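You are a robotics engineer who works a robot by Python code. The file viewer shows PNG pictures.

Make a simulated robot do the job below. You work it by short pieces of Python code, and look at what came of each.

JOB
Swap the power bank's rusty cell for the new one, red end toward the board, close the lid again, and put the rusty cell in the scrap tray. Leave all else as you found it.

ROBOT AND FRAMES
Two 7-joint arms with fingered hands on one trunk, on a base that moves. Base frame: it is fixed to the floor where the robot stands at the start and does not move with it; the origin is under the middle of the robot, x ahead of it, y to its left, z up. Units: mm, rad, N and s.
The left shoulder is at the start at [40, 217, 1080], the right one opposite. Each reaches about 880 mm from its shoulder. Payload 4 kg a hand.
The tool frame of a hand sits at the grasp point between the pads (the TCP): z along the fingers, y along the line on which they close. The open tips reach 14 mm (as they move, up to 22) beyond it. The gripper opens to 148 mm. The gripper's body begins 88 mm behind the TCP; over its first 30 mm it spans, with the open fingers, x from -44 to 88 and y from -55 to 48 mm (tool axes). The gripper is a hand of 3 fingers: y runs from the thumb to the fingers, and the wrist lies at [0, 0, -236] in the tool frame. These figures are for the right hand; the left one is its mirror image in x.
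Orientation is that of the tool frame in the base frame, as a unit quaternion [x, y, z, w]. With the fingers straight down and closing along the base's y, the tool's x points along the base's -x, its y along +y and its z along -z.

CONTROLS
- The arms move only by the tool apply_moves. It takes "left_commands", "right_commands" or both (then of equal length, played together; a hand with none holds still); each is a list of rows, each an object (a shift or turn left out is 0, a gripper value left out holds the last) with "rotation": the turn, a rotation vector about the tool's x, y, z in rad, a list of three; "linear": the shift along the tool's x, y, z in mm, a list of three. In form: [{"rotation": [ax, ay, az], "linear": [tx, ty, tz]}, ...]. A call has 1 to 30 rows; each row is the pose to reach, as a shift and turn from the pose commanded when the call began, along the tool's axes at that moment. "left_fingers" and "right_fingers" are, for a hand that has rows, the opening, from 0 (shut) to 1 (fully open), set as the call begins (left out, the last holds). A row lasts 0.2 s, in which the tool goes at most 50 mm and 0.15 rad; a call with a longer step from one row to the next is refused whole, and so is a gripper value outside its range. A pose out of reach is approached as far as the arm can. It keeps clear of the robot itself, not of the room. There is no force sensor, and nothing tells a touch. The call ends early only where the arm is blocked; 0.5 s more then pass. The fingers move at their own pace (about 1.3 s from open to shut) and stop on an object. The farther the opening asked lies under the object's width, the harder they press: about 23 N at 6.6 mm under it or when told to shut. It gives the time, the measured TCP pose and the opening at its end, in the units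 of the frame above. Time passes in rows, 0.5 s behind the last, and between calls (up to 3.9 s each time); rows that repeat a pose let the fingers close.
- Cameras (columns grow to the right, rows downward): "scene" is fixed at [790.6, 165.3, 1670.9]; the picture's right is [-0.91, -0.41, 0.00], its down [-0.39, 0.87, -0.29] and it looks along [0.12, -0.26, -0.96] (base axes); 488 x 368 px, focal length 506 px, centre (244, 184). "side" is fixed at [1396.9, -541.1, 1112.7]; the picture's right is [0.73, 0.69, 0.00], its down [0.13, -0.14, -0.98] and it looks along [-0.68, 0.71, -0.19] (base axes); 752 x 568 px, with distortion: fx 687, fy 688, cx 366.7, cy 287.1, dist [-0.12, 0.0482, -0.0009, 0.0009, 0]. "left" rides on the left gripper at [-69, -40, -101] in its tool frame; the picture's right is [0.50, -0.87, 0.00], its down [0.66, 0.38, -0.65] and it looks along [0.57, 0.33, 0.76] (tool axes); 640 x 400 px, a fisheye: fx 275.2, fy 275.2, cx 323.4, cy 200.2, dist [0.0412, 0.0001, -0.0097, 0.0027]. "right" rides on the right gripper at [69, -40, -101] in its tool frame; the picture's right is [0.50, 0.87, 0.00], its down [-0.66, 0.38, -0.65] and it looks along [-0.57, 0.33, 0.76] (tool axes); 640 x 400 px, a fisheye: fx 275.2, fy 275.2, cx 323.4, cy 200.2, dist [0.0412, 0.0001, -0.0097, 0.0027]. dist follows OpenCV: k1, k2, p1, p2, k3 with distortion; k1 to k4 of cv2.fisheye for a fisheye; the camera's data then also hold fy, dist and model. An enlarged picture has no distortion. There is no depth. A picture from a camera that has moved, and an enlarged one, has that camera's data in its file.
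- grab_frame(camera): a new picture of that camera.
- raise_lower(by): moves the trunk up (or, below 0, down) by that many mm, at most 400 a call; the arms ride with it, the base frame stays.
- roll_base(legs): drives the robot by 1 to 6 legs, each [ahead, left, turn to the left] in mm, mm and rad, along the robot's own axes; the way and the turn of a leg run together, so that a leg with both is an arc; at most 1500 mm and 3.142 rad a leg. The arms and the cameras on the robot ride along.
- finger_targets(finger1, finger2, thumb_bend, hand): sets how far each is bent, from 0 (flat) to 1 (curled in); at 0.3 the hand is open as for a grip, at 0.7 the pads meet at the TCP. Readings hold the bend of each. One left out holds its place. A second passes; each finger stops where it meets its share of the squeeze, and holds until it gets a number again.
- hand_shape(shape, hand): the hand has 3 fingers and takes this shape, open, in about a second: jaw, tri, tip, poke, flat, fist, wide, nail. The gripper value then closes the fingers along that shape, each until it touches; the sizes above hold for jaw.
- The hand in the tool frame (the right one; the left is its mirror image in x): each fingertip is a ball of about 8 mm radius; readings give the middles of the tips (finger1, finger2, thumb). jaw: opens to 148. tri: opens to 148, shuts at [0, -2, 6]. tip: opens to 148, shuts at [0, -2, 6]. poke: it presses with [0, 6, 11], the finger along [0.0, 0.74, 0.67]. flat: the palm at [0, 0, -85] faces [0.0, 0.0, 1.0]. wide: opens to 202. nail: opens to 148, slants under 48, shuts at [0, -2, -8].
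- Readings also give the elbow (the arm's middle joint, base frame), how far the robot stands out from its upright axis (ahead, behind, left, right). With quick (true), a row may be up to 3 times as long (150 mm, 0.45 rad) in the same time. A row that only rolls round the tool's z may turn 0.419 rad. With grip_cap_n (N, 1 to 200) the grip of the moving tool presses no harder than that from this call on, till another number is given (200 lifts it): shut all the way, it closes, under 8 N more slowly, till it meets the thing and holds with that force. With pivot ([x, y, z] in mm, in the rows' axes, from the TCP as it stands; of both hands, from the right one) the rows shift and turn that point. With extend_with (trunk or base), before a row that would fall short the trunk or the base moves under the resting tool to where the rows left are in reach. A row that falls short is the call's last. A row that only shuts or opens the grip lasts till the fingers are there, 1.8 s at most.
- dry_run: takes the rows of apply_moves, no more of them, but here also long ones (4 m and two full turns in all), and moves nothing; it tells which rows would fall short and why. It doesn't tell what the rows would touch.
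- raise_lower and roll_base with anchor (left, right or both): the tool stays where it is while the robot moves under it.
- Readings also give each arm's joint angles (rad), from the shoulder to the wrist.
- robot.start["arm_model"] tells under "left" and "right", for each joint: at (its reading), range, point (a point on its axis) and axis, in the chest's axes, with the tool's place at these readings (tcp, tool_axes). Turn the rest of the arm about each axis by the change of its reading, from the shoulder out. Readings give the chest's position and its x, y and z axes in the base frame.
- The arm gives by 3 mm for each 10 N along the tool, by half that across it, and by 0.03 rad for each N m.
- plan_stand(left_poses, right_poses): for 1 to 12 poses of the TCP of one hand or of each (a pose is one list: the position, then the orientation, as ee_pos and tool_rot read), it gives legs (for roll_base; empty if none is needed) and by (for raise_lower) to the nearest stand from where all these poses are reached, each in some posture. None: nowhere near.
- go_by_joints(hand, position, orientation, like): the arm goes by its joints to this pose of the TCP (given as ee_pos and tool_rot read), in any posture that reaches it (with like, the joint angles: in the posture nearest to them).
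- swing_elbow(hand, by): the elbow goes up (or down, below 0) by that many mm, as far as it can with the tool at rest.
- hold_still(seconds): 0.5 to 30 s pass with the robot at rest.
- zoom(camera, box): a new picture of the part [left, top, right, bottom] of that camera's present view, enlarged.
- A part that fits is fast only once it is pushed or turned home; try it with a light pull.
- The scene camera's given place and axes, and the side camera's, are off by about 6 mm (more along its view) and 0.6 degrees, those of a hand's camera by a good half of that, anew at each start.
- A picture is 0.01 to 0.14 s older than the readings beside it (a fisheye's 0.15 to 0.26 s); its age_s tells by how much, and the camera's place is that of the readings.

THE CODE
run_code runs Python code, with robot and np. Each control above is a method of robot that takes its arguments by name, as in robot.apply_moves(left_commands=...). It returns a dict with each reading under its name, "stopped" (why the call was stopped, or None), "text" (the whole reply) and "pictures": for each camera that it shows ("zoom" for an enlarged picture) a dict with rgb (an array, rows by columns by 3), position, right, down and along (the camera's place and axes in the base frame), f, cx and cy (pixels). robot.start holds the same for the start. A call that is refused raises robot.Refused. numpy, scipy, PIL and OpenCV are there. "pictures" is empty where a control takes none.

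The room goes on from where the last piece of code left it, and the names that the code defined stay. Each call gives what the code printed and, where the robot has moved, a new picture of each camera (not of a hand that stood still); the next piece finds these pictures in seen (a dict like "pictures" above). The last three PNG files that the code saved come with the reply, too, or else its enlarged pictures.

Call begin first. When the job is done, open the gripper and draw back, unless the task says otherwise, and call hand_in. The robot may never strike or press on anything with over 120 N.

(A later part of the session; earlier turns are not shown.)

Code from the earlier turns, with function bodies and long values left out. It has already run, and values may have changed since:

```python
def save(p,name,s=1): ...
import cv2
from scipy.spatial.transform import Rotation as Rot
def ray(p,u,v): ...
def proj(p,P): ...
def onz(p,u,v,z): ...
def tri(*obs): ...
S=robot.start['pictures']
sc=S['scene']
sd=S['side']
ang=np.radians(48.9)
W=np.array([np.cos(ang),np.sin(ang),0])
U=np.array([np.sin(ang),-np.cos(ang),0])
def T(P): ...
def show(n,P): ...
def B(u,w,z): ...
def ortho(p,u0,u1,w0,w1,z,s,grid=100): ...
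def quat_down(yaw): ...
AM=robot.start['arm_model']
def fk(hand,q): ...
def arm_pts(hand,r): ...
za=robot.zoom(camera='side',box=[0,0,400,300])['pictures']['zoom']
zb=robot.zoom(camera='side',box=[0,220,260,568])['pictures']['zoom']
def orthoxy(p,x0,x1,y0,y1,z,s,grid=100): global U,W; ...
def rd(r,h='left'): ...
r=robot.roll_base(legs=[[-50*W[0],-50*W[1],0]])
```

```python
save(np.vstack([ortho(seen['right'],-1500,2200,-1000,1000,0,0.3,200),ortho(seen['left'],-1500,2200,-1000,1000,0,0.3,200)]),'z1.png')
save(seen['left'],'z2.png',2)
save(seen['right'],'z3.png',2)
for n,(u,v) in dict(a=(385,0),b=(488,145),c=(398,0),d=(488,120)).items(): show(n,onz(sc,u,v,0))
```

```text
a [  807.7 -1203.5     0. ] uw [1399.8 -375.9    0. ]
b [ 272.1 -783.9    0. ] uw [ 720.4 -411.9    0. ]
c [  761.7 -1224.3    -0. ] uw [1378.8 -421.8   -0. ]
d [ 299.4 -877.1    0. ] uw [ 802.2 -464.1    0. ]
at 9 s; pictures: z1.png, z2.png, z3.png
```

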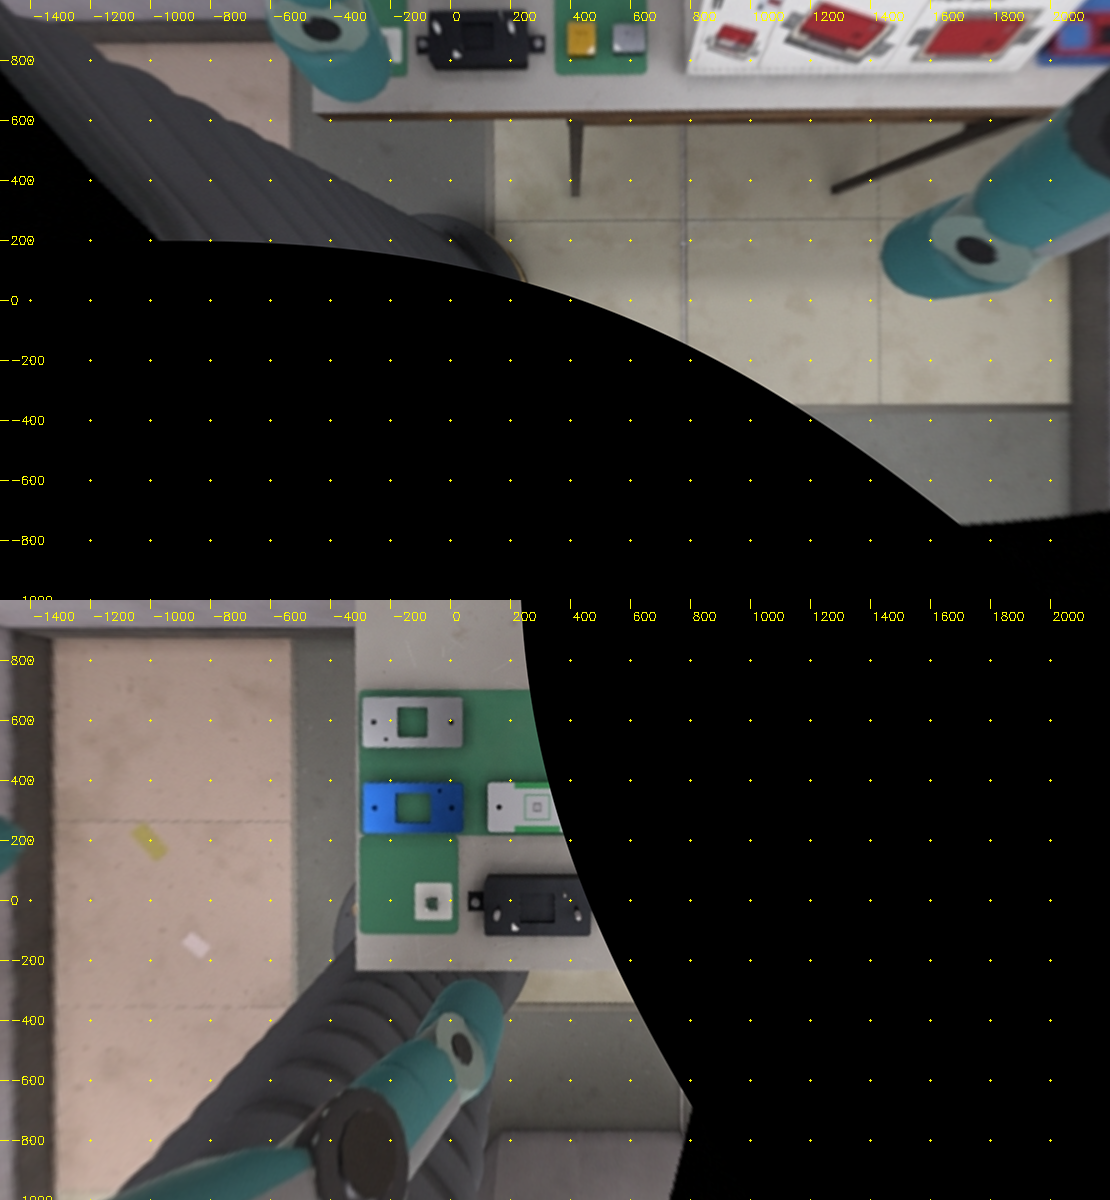

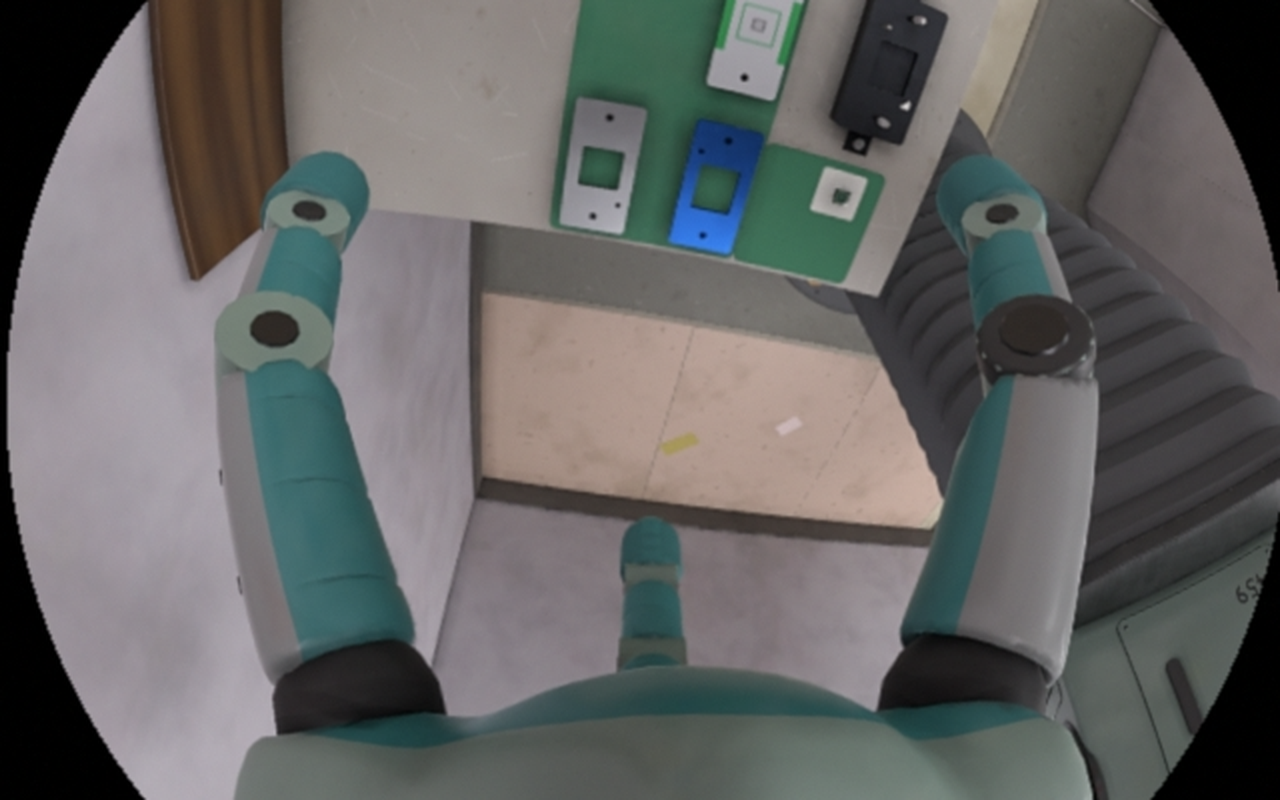

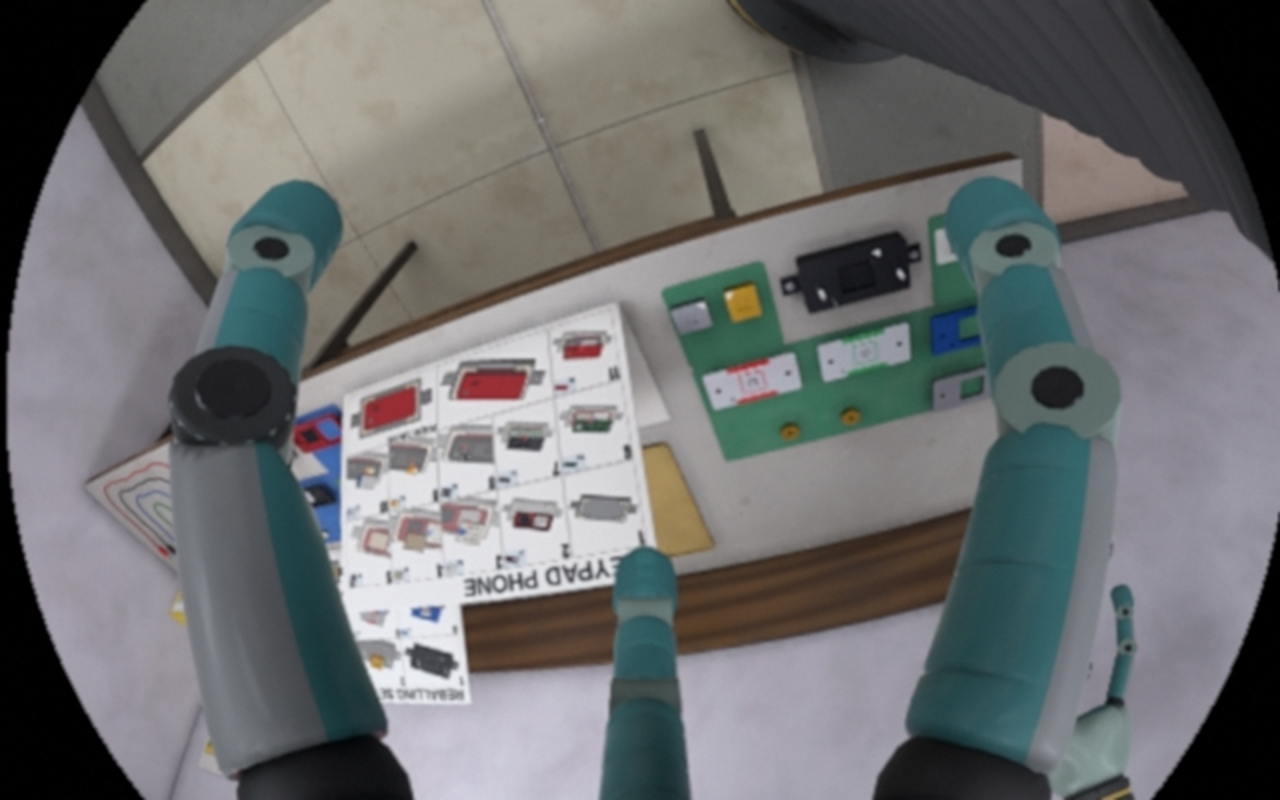

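```python
r=robot.roll_base(legs=[[280*U[0]+10*W[0],280*U[1]+10*W[1],0]]); rd(r,None)
if not r['stopped']:
    r=robot.roll_base(legs=[[0,0,ang-np.pi/2]]); rd(r,None)
print(r['stands out'])
```

```text
t 11.5 stopped None | robot [192.6, -200.1, -0.002] uw [276.68 -24.18] trunk [-489.0, 16.0]
left tcp uwz [ 484.38  537.87 1223.1 ] y [-0.662, 0.75, 0.008] z [-0.001, 0.01, -1.0] grip 147.7 elbow [ 206.67  516.69 1413.5 ] q [1.934, 0.789, -1.688, 1.562, -2.059, 2.122, -1.522]
right tcp uwz [ 706.78  105.26 1296.3 ] y [-0.654, 0.756, -0.02] z [0.018, -0.011, -1.0] grip 148.1 elbow [ 800.09 -142.71 1439.3 ] q [1.96, 0.707, -1.36, 1.934, -2.058, 2.433, 1.969]
t 14.8 stopped None | robot [195.5, -197.7, -0.726] uw [277.28 -20.46] trunk [-489.0, 16.0]
left tcp uwz [ 806.76  259.76 1224.5 ] y [0.002, 1.0, 0.01] z [0.005, 0.01, -1.0] grip 147.7 elbow [ 573.06  435.16 1418.4 ] q [1.948, 0.815, -1.677, 1.62, -2.061, 2.129, -1.492]
right tcp uwz [ 686.9  -214.38 1298.2 ] y [0.013, 1.0, -0.019] z [0.005, -0.019, -1.0] grip 148.1 elbow [ 586.32 -457.78 1440.4 ] q [1.967, 0.719, -1.335, 1.977, -2.046, 2.443, 2.002]
[621.0, 275.0, 534.0, 504.0]
at 15 s; pictures: scene, right, left, side
```

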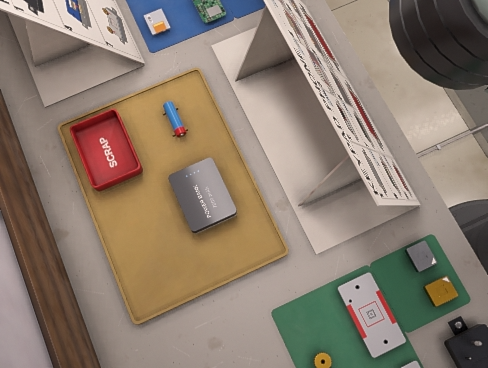

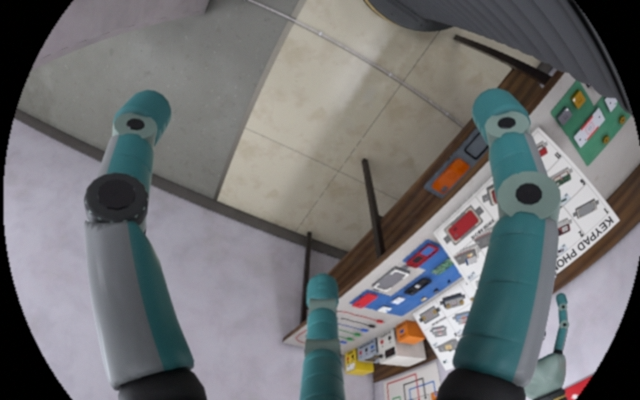

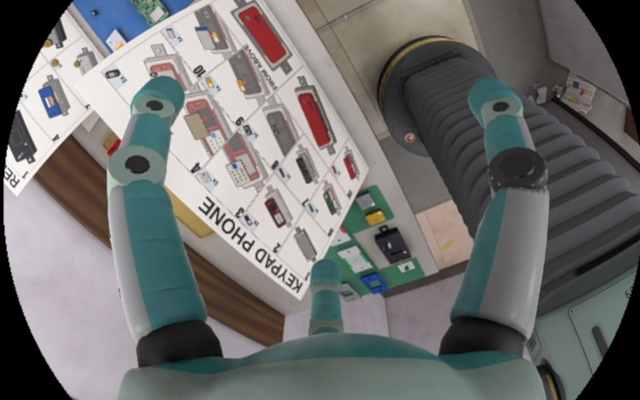

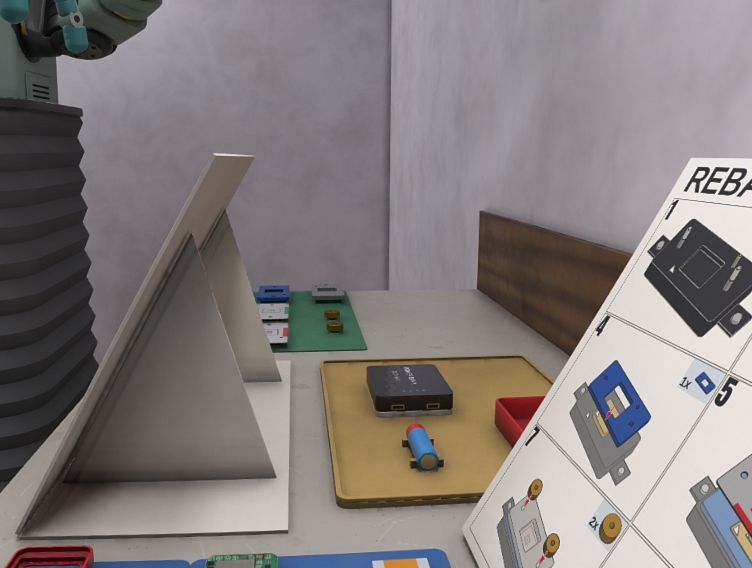

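```python
for (u,v) in [(98,365),(83,110),(84,190)]:
    o,d=ray(sd,u,v); o=T(o); d=T(d)
    print([np.round(o+d*(uu-o[0])/d[0]).tolist() for uu in (100,200,300,450)])
for (u,v) in [(0,493),(75,405)]: show('edge',onz(sd,u,v,855))
L=seen['left']
show('cardtop L',tri((L,303,301),(sd,253,156))[0]); show('cardtop L',tri((L,303,301),(sc,378,205))[0])
show('cardtop R',onz(L,76,82,1114))
for (u,v) in [(297,3),(350,95),(390,155),(440,270)]: show('edge',onz(L,u,v,855))
for h in ('left','right'):
    p,Rm=arm_pts(h,r); print(T(p[-1]),T(r[h+'_ee_pos']), T(p[3]), T(r[h+'_elbow']))
    print(T(Rm[:,2]))
print(r['chest position'],r['chest axes'])
save(ortho(L,-300,1100,-800,800,0,0.6,100),'z1.png')
save(ortho(L,-100,1100,-200,900,855,0.8,100),'z2.png')
```

```text
[[100.0, 107.0, 716.0], [200.0, 138.0, 746.0], [300.0, 169.0, 777.0], [450.0, 215.0, 822.0]]
[[100.0, 112.0, 1201.0], [200.0, 143.0, 1194.0], [300.0, 173.0, 1187.0], [450.0, 219.0, 1177.0]]
[[100.0, 105.0, 1055.0], [200.0, 136.0, 1059.0], [300.0, 167.0, 1064.0], [450.0, 214.0, 1070.0]]
edge [ 855.7 -391.9  855. ] uw [902.5 267.1 855. ]
edge [ 704.5 -263.   855. ] uw [703.7 264.9 855. ]
cardtop L [ 710.   -20.1 1112.2] uw [ 548.2  451.6 1112.2]
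cardtop L [ 711.3  -28.4 1115.4] uw [ 554.7  446.2 1115.4]
cardtop R [1022.3 -300.4 1114. ] uw [ 967.9  445.7 1114. ]
edge [ 846.6 -391.5  855. ] uw [895.3 261.5 855. ]
edge [ 712.9 -270.   855. ] uw [714.7 265.2 855. ]
edge [ 590.4 -181.7  855. ] uw [564.3 251.2 855. ]
edge [236.6 131.5 855. ] uw [ 91.9 254.6 855. ]
[ 784.24  242.3  1239.72] [ 806.76  259.76 1224.5 ] [ 569.67  416.54 1425.67] [ 573.06  435.16 1418.4 ]
[ 0.03  0.03 -1.  ]
[ 662.67 -234.   1302.13] [ 686.9  -214.38 1298.2 ] [ 578.41 -480.77 1433.29] [ 586.32 -457.78 1440.4 ]
[ 0.03 -0.   -1.  ]
[209.4, -213.7, 1320.3] [[0.7494, -0.6619, -0.0156], [0.662, 0.7495, -0.0004], [0.012, -0.0101, 0.9999]]
at 15 s; pictures: z1.png, z2.png
```

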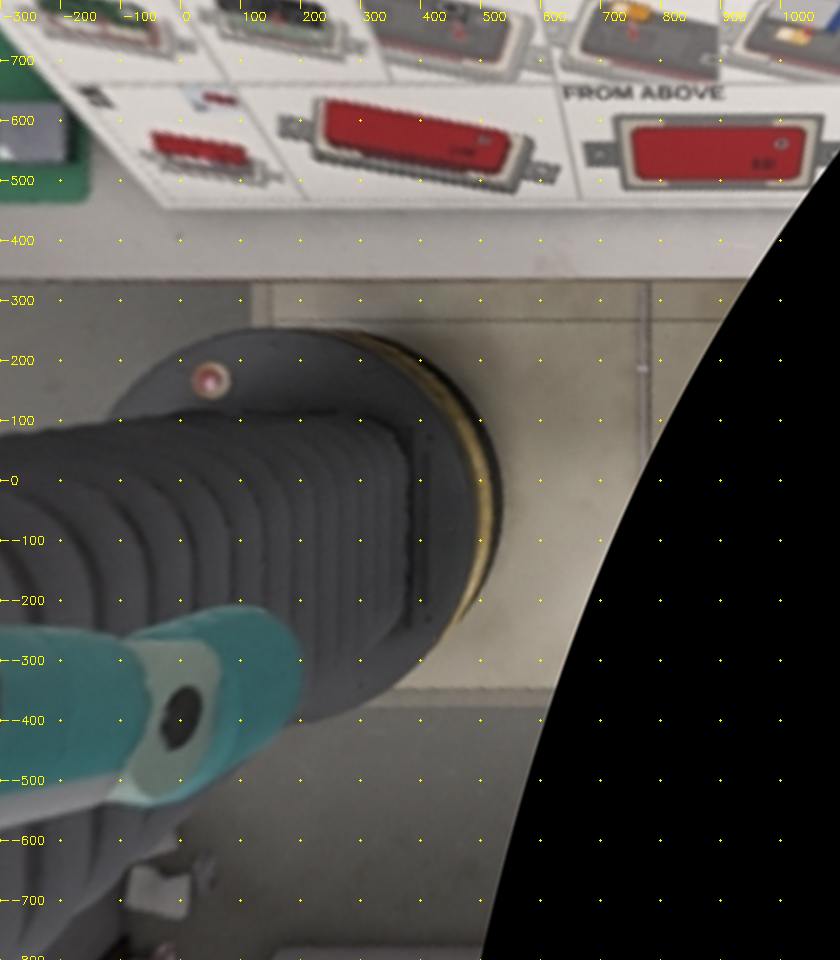

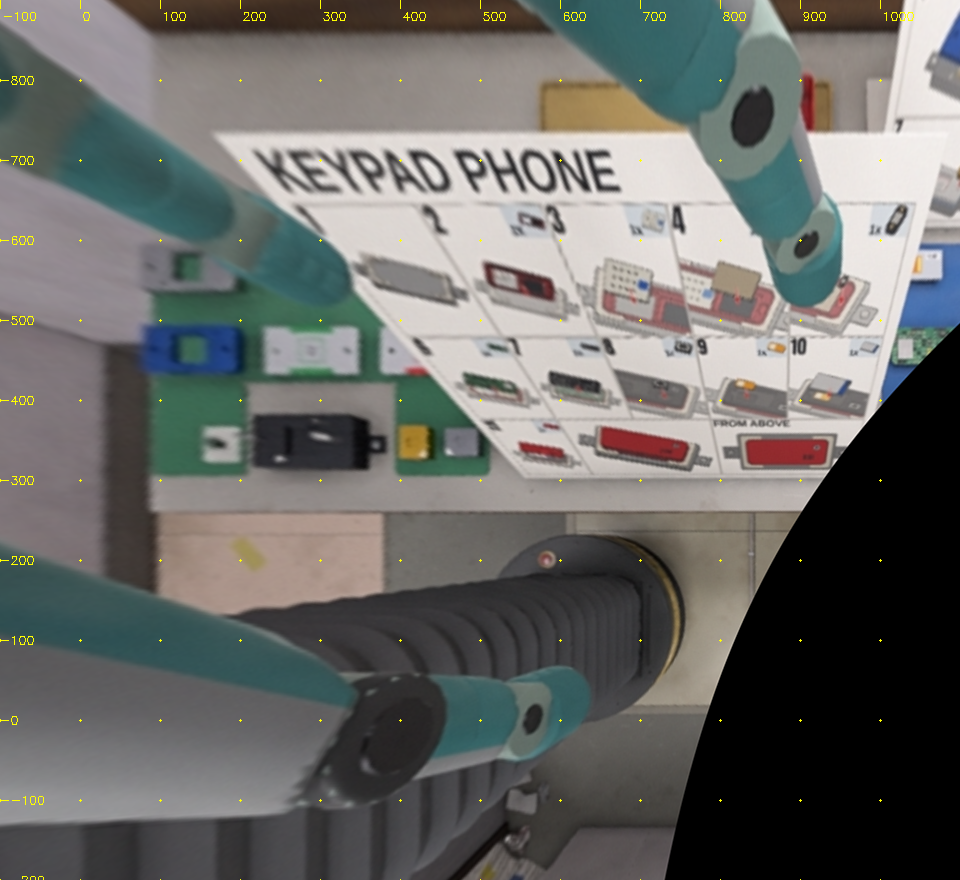

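```python
C0=np.array(robot.start['chest axes']).T; t0=np.array([22.7,18.4,0])
def arm_pts(hand,r,q=None):
    p,Rm=fk(hand,r[hand+'_joint angles'] if q is None else q)
    p=p@C0.T+t0; Rm=C0@Rm
    C=np.array(r['chest axes']).T
    return p@C.T+np.array(r['chest position']),C@Rm
r=robot.roll_base(legs=[[230,50,0]]); rd(r,None)
for h in ('left','right'):
    p,Rm=arm_pts(h,r); print(T(p[-1]),T(r[h+'_ee_pos']), T(p[3]), T(r[h+'_elbow']),T(p[1]))
```

```text
t 17.8 stopped None | robot [398.2, -315.2, -0.725] uw [507.27  24.24] trunk [-489.0, 16.0]
left tcp uwz [1032.76  309.34 1224.1 ] y [0.004, 1.0, 0.011] z [0.007, 0.011, -1.0] grip 147.7 elbow [ 812.    477.98 1415.2 ] q [1.934, 0.791, -1.688, 1.562, -2.061, 2.121, -1.522]
right tcp uwz [ 914.09 -167.07 1294.9 ] y [0.013, 1.0, -0.024] z [0.009, -0.024, -1.0] grip 148.1 elbow [ 817.53 -408.69 1438.2 ] q [1.96, 0.709, -1.363, 1.936, -2.061, 2.431, 1.969]
[1031.93  308.32 1222.41] [1032.76  309.34 1224.1 ] [ 815.04  478.45 1411.46] [ 812.    477.98 1415.2 ] [ 551.84  241.59 1317.05]
[ 911.78 -167.64 1294.6 ] [ 914.09 -167.07 1294.9 ] [ 819.57 -408.97 1434.24] [ 817.53 -408.69 1438.2 ] [ 548.8  -191.59 1317.09]
at 18 s; pictures: scene, right, left, side
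```

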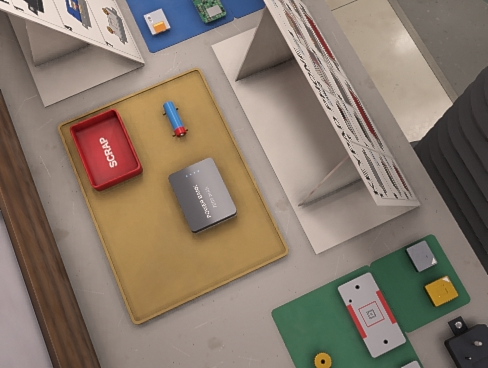

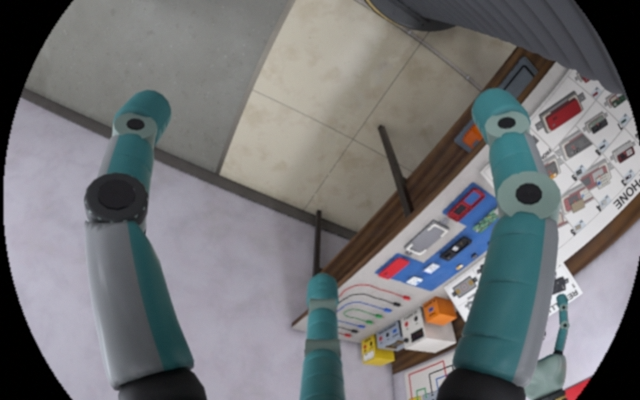

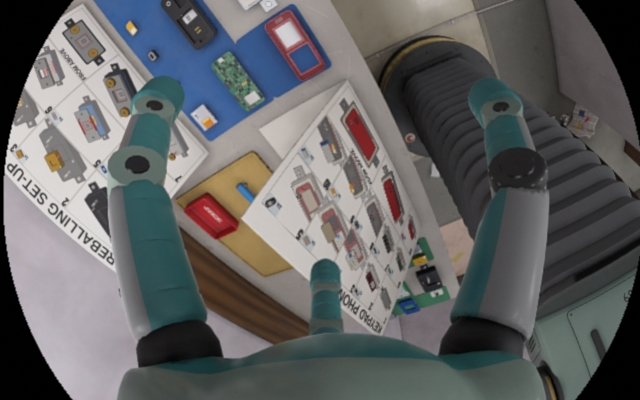

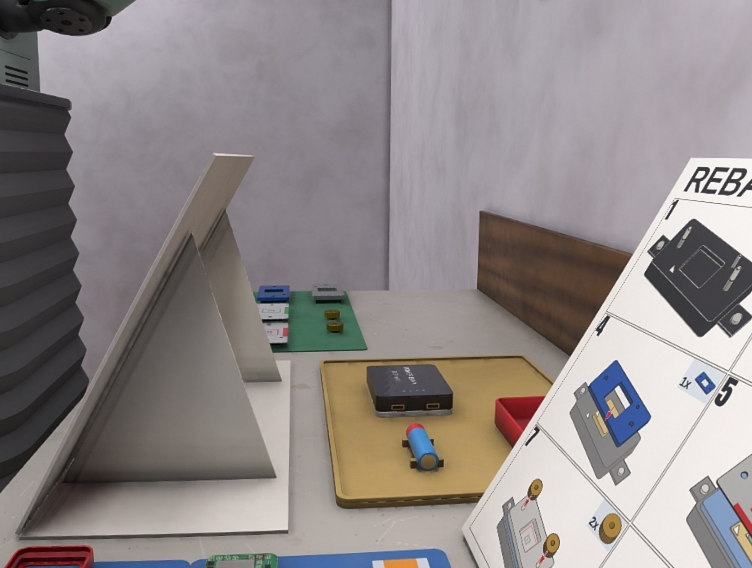

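```python
Z=np.array([0,0,1.]); TB=np.stack([U,W,Z],1)  # table axes in base
def Rtool(yaw=0,tu=0,tw=0):
    # yaw 0: tool y=+W, z down ; tu/tw extra rotation about table u / w axes
    R0=np.stack([-np.eye(3)[0],np.eye(3)[1],-np.eye(3)[2]],1)
    return TB@Rot.from_rotvec([tu,tw,0]).as_matrix()@Rot.from_rotvec([0,0,yaw]).as_matrix()@R0
state={'r':r}
def pose(r=None,h='left'):
    r=r or state['r']
    return np.array(r[h+'_ee_pos']),Rot.from_quat(r[h+'_tool_rot']).as_matrix()
cu,cv_=np.meshgrid(np.linspace(548,980,45),np.linspace(0,1,30))
CARD=np.stack([cu.ravel(),300+155*cv_.ravel(),855+260*cv_.ravel()],1)
def clear(r=None,q=None):
    r=r or state['r']
    p,_=arm_pts('left',r,q); p=p@TB
    out=[]
    for a,b in ((1,3),(3,5),(5,7)):
        s=p[a]+np.linspace(0,1,25)[:,None]*(p[b]-p[a])
        out.append(round(np.linalg.norm(s[:,None]-CARD[None],axis=2).min()))
    return out
def rows_to(P,Rm,step=30,rstep=0.1,frm=None,hold=0):
    p0,R0=frm if frm is not None else pose()
    d=R0.T@(P-p0); rv=Rot.from_matrix(R0.T@Rm).as_rotvec()
    n=int(max(1,np.ceil(np.linalg.norm(d)/step),np.ceil(np.linalg.norm(rv)/rstep)))
    rows=[dict(linear=(d*(i+1)/n).tolist(),rotation=(rv*(i+1)/n).tolist()) for i in range(n)]
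    return rows+[rows[-1]]*hold
def do(rows,**k):
    r=robot.apply_moves(left_commands=rows,**k); state['r']=r; return r
def goto(u,w,z,Rm=None,step=30,rstep=0.1,hold=0,quiet=False,**k):
    Rm=Rtool() if Rm is None else Rm
    r=do(rows_to(B(u,w,z),Rm,step,rstep,hold=hold),**k)
    if not quiet or r['stopped']: rd(r); print('clear',clear())
    return r
rows=rows_to(B(719,620,1224),Rtool())
print(robot.dry_run(left_commands=rows)['text'])
r=goto(719,620,1224)
```

```text
every row is in reach
left fingertips at the last pose, as now bent (base frame): [[1029.0, -22.0, 1217.0], [922.0, 71.0, 1217.0], [894.0, -68.0, 1218.0]]
t 22.9 stopped None | robot [398.1, -315.2, -0.725] uw [507.2   24.18] trunk [-489.0, 16.0]
left tcp uwz [ 717.57  616.95 1225.2 ] y [0.004, 1.0, -0.001] z [0.003, -0.001, -1.0] grip 147.7 elbow [ 461.59  601.73 1343.2 ] q [1.553, 1.887, -1.093, 1.888, -2.536, 2.67, -2.653]
clear [221, 278, 195]
at 23 s; pictures: scene, left, side
```

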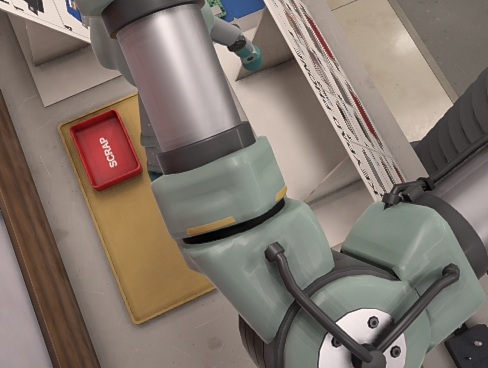

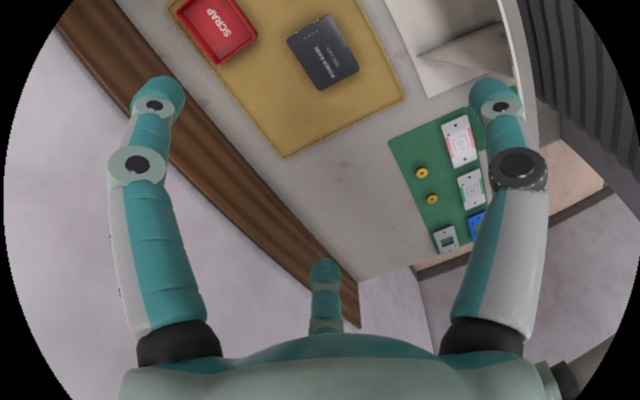

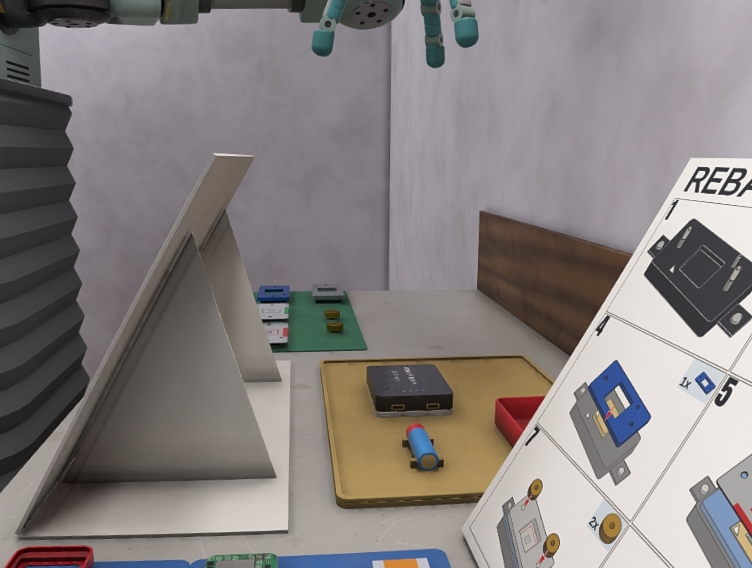

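```python
views=[]
def snap(tag='',cam='left'):
    p=robot.grab_frame(camera=cam)['pictures'][cam]; p=dict(p); p['tag']=tag; p['pose']=pose(); views.append(p); return p
snap('high')
print(robot.dry_run(left_commands=rows_to(B(719,620,900),Rtool()))['text'])
r=goto(719,620,1100); snap('1100')
r=goto(719,620,980); p=snap('980')
save(ortho(p,560,960,500,820,881,3,20),'z1.png')
```

```text
every row is in reach
left fingertips at the last pose, as now bent (base frame): [[1031.0, -20.0, 892.0], [924.0, 73.0, 892.0], [897.0, -67.0, 892.0]]
t 24.5 stopped None | robot [398.1, -315.2, -0.725] uw [507.2   24.18] trunk [-495.0, 10.0]
left tcp uwz [ 719.45  621.64 1099.7 ] y [-0.006, 1.0, -0.001] z [-0.002, -0.001, -1.0] grip 147.7 elbow [ 438.01  589.51 1314.2 ] q [1.667, 1.962, -1.58, 1.965, -2.257, 2.035, -2.236]
clear [209, 251, 166]
t 25.9 stopped None | robot [398.1, -315.2, -0.725] uw [507.2   24.18] trunk [-495.0, 10.0]
left tcp uwz [719.13 618.05 980.1 ] y [0.0, 1.0, -0.003] z [-0.001, -0.003, -1.0] grip 147.7 elbow [ 447.91  592.31 1281.5 ] q [1.827, 1.953, -2.077, 1.916, -2.238, 1.618, -2.037]
clear [191, 192, 164]
at 26 s; pictures: scene, left, side, z1.png
```

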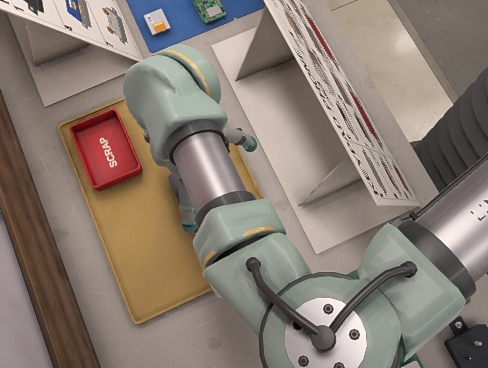

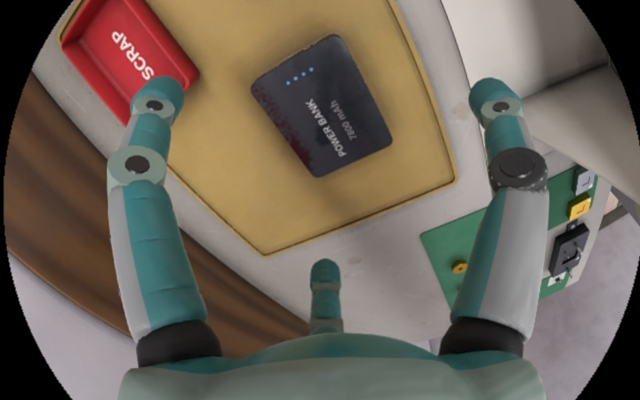

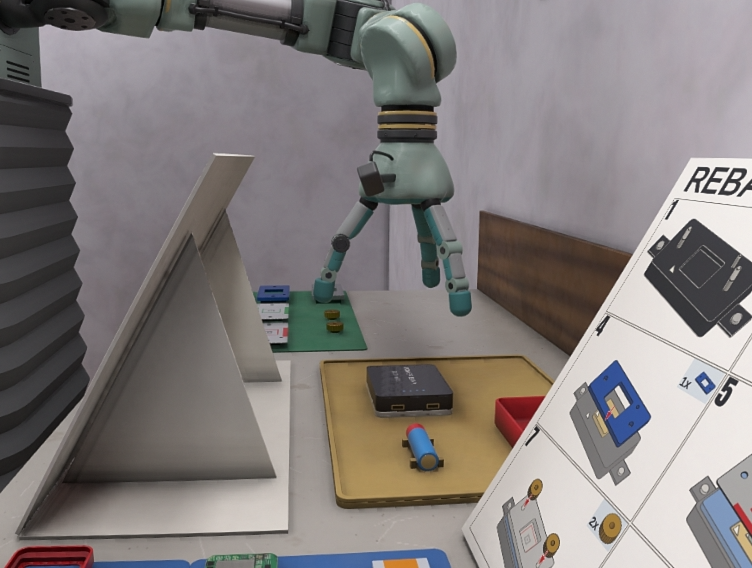

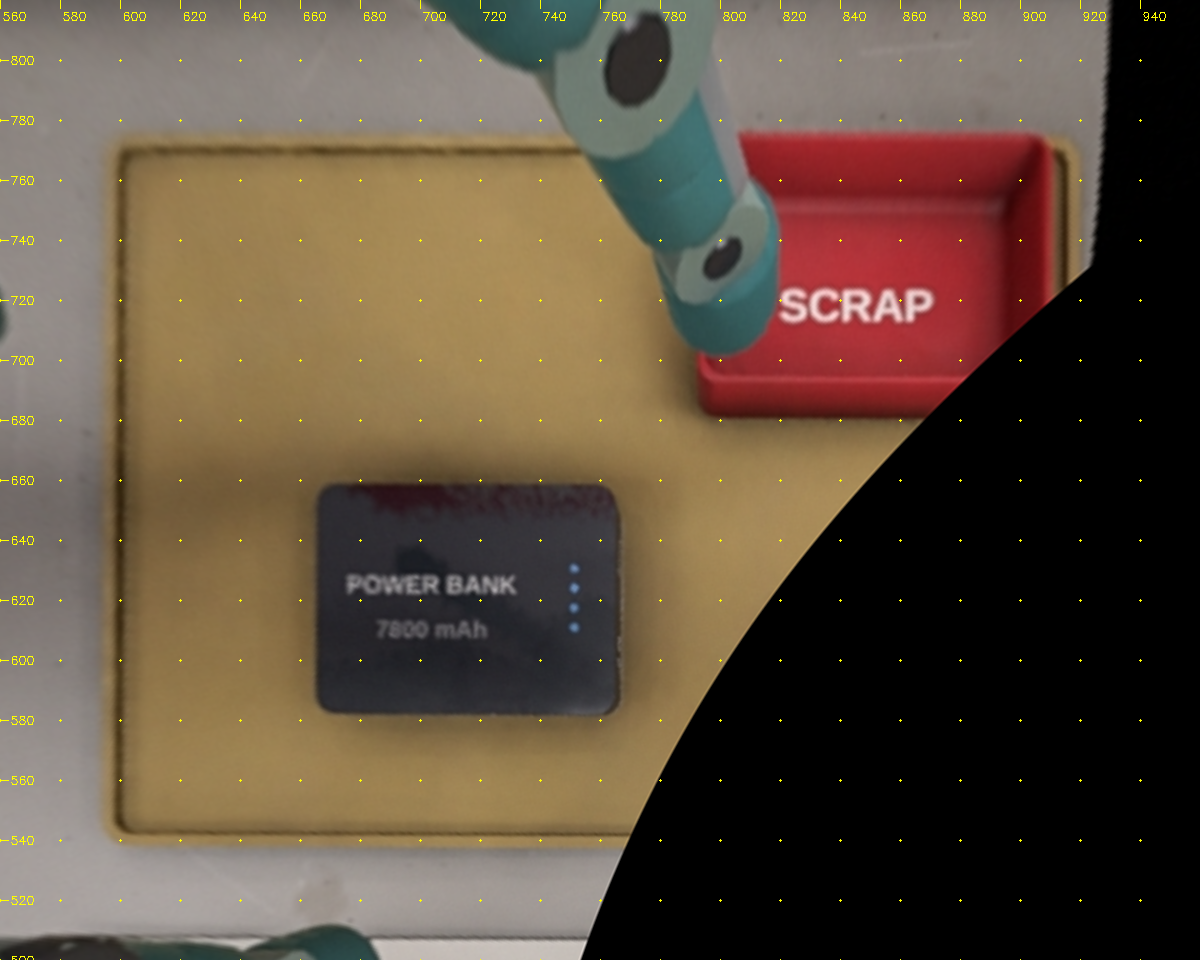

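```python
def zoomat(P,half=60,cam='left',base=None):
    base=base or robot.grab_frame(camera=cam)['pictures'][cam]
    c=proj(base,P)[0]; H,Wd=base['rgb'].shape[:2]
    hx=half*Wd/H; hy=half
    x0=np.clip(c[0]-hx,0,Wd-2*hx); y0=np.clip(c[1]-hy,0,H-2*hy)
    z=dict(robot.zoom(camera=cam,box=[int(x0),int(y0),int(x0+2*hx),int(y0+2*hy)])['pictures']['zoom'])
    z['pose']=pose(); z['base']=base
    return z
cal=[]
LED=B(751,620,881)
for (u,w,z,yaw) in [(719,620,980,0),(760,620,930,0),(790,640,960,0),(740,620,950,45),(745,620,950,90),(745,650,990,90),(740,620,950,135),(719,620,980,180),(700,620,940,180),(750,620,925,180)]:
    r=goto(u,w,z,Rtool(np.radians(yaw)),hold=2,quiet=True)
    print(T(r['left_ee_pos']),r['left_joint angles'],clear())
    p=snap('cal'); zz=zoomat(B(735,620,881),70,base=p); cal.append((p,zz))
print({k:v for k,v in zz.items() if k not in('rgb','base')})
save(np.vstack([np.hstack([cv2.resize(c[1]['rgb'],(400,250)) for c in cal[i:i+3]]) for i in (0,3,6)]),'z1.png')
save(cal[-1][1],'z2.png',1.5)
```

```text
[719.23 621.59 978.9 ] [1.824, 1.95, -2.077, 1.906, -2.232, 1.613, -2.049] [192, 193, 166]
[760.39 622.32 929.6 ] [1.906, 1.782, -2.356, 1.768, -2.126, 1.333, -1.878] [188, 173, 166]
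[791.17 639.36 961.3 ] [1.798, 1.703, -2.19, 1.669, -2.037, 1.391, -1.974] [200, 202, 184]
[738.29 620.43 949.4 ] [1.761, 1.845, -2.178, 1.834, -2.138, 1.389, -1.133] [198, 180, 166]
[746.5  618.17 949.8 ] [1.866, 1.845, -2.239, 1.827, -2.169, 1.449, -0.367] [190, 178, 164]
[744.81 649.61 989.9 ] [1.827, 1.869, -2.054, 1.756, -2.169, 1.613, -0.557] [192, 222, 196]
[739.26 620.08 949.3 ] [1.883, 1.873, -2.236, 1.841, -2.203, 1.482, 0.4] [185, 178, 165]
[720.06 621.25 979.9 ] [1.951, 1.983, -2.135, 1.909, -2.304, 1.705, 1.044] [182, 193, 166]
[698.47 620.59 941.6 ] [1.974, 2.03, -2.246, 1.899, -2.318, 1.595, 1.065] [177, 175, 165]
[750.2  621.53 924.5 ] [2.004, 1.834, -2.416, 1.778, -2.176, 1.395, 1.213] [179, 172, 166]
{'position': array([ 948.5,   49.9, 1024.8]), 'right': array([0.95, 0.32, 0.  ]), 'down': array([ 0.24, -0.71,  0.66]), 'along': array([ 0.21, -0.62, -0.76]), 'f': 676.3, 'cx': 372.2, 'cy': 544.9, 'age_s': 0.212, 'pose': (array([973.9, -24.8, 924.5]), array([[ 0.75, -0.66, -0.  ],
       [-0.66, -0.75, -0.  ],
       [ 0.  ,  0.  , -1.  ]]))}
at 41 s; pictures: scene, left, side, z1.png, z2.png
```

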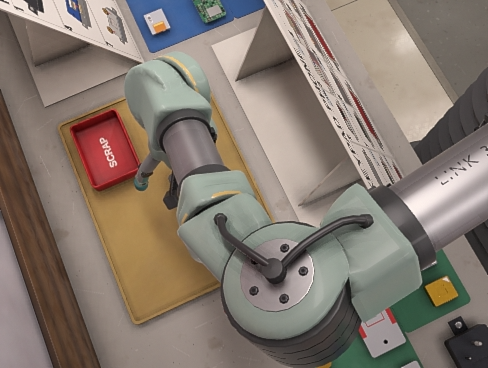

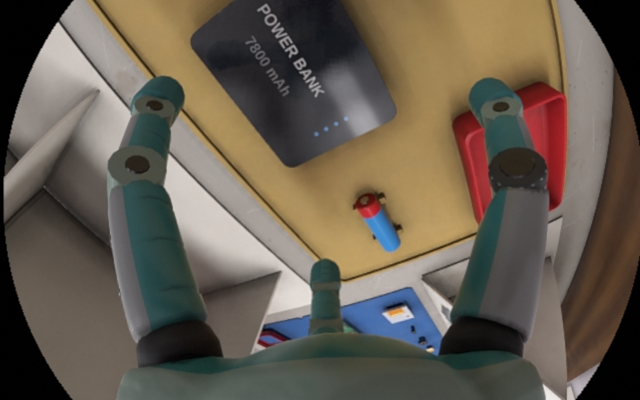

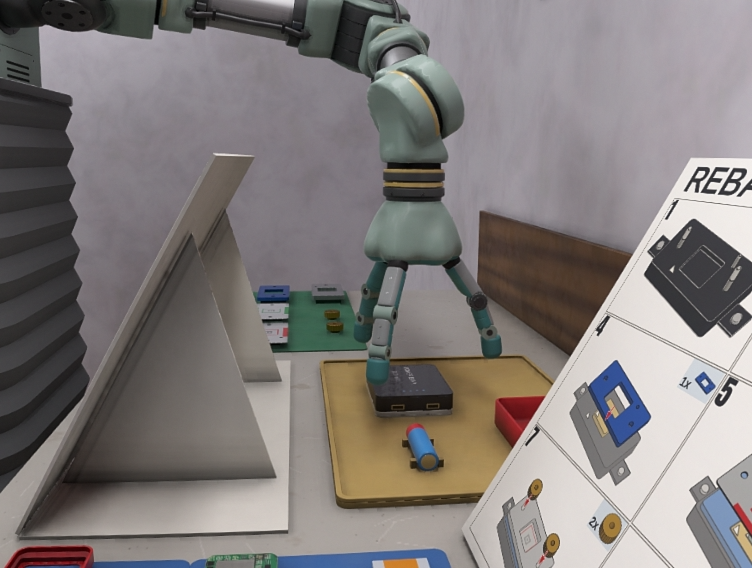

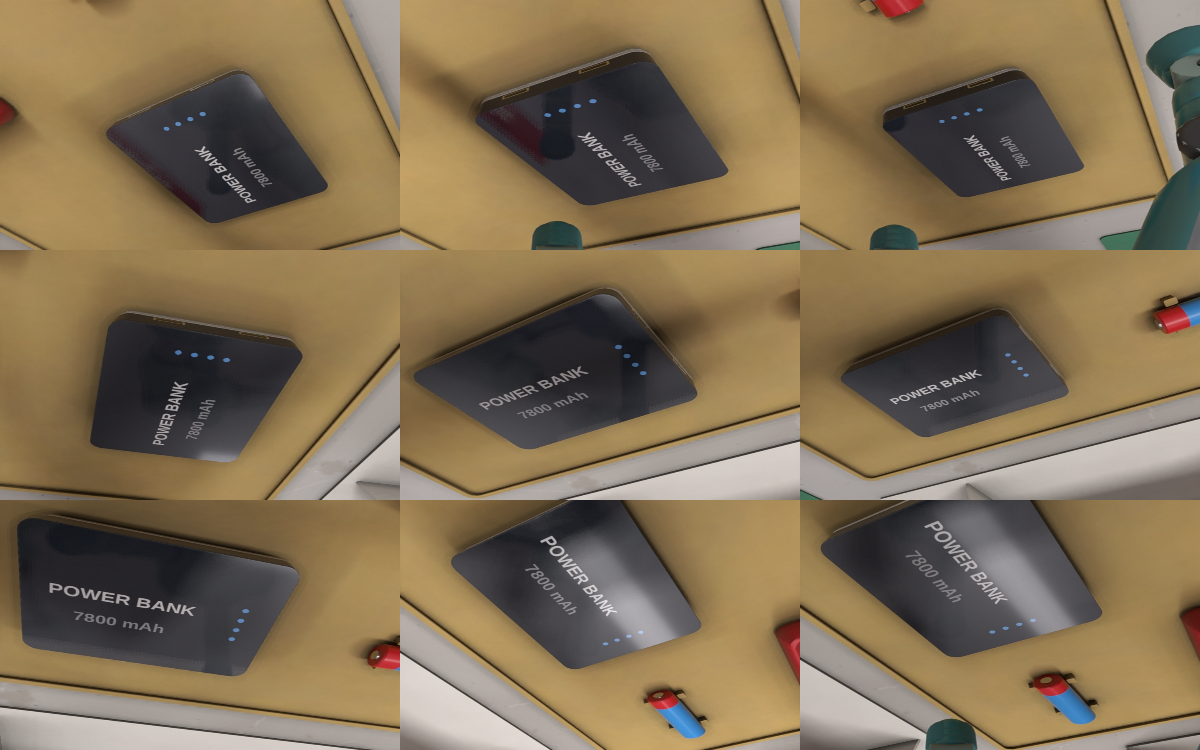

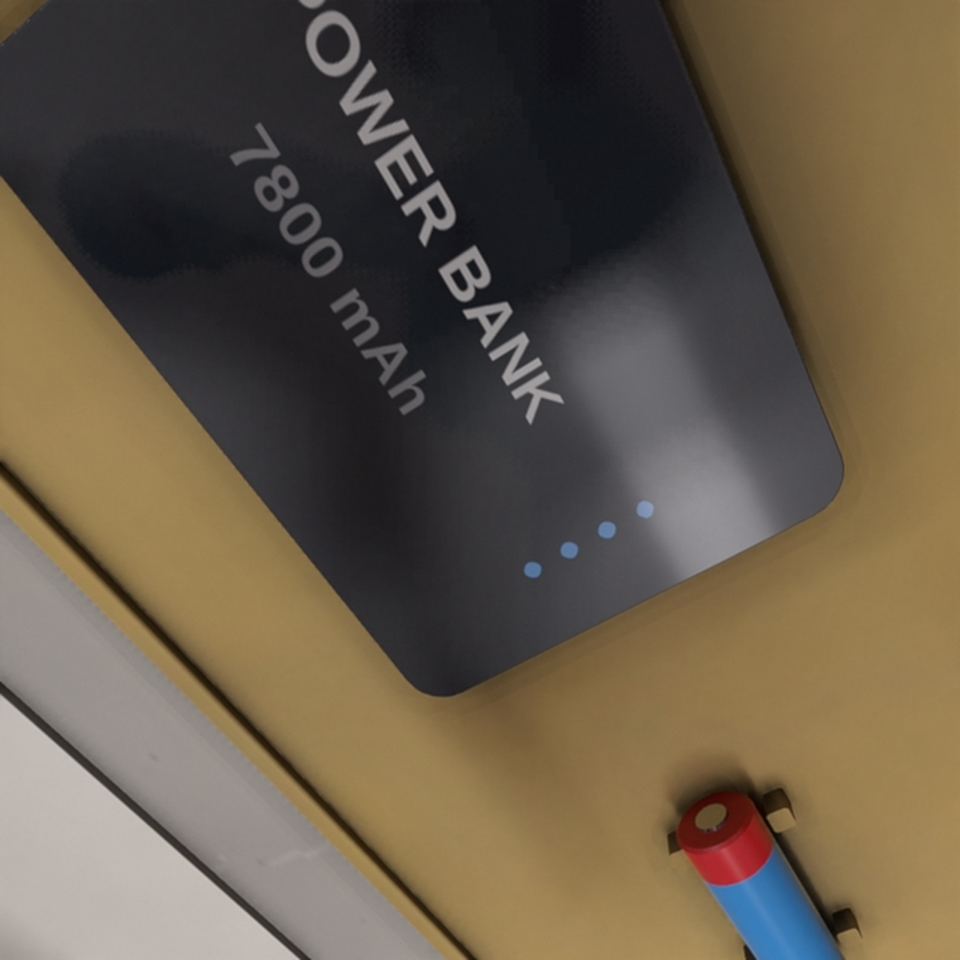

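```python
from scipy.optimize import least_squares
u0,u1,w0,w1,s=650,790,570,670,8
def hp(im):
    g=im[...,2].astype(np.float32); return cv2.GaussianBlur(g,(0,0),1.5)-cv2.GaussianBlur(g,(0,0),10)
orts=[ortho(c[1],u0,u1,w0,w1,881,s,0) for c in cal]
ref=hp(orts[6])
save(np.vstack([np.hstack([cv2.resize(o,(448,320)) for o in orts[i:i+3]]) for i in (0,3,6)]),'z1.png')
save(ortho(cal[6][1],u0,u1,w0,w1,881,s,10),'z2.png')
```

```text
at 41 s; pictures: z1.png, z2.png
```

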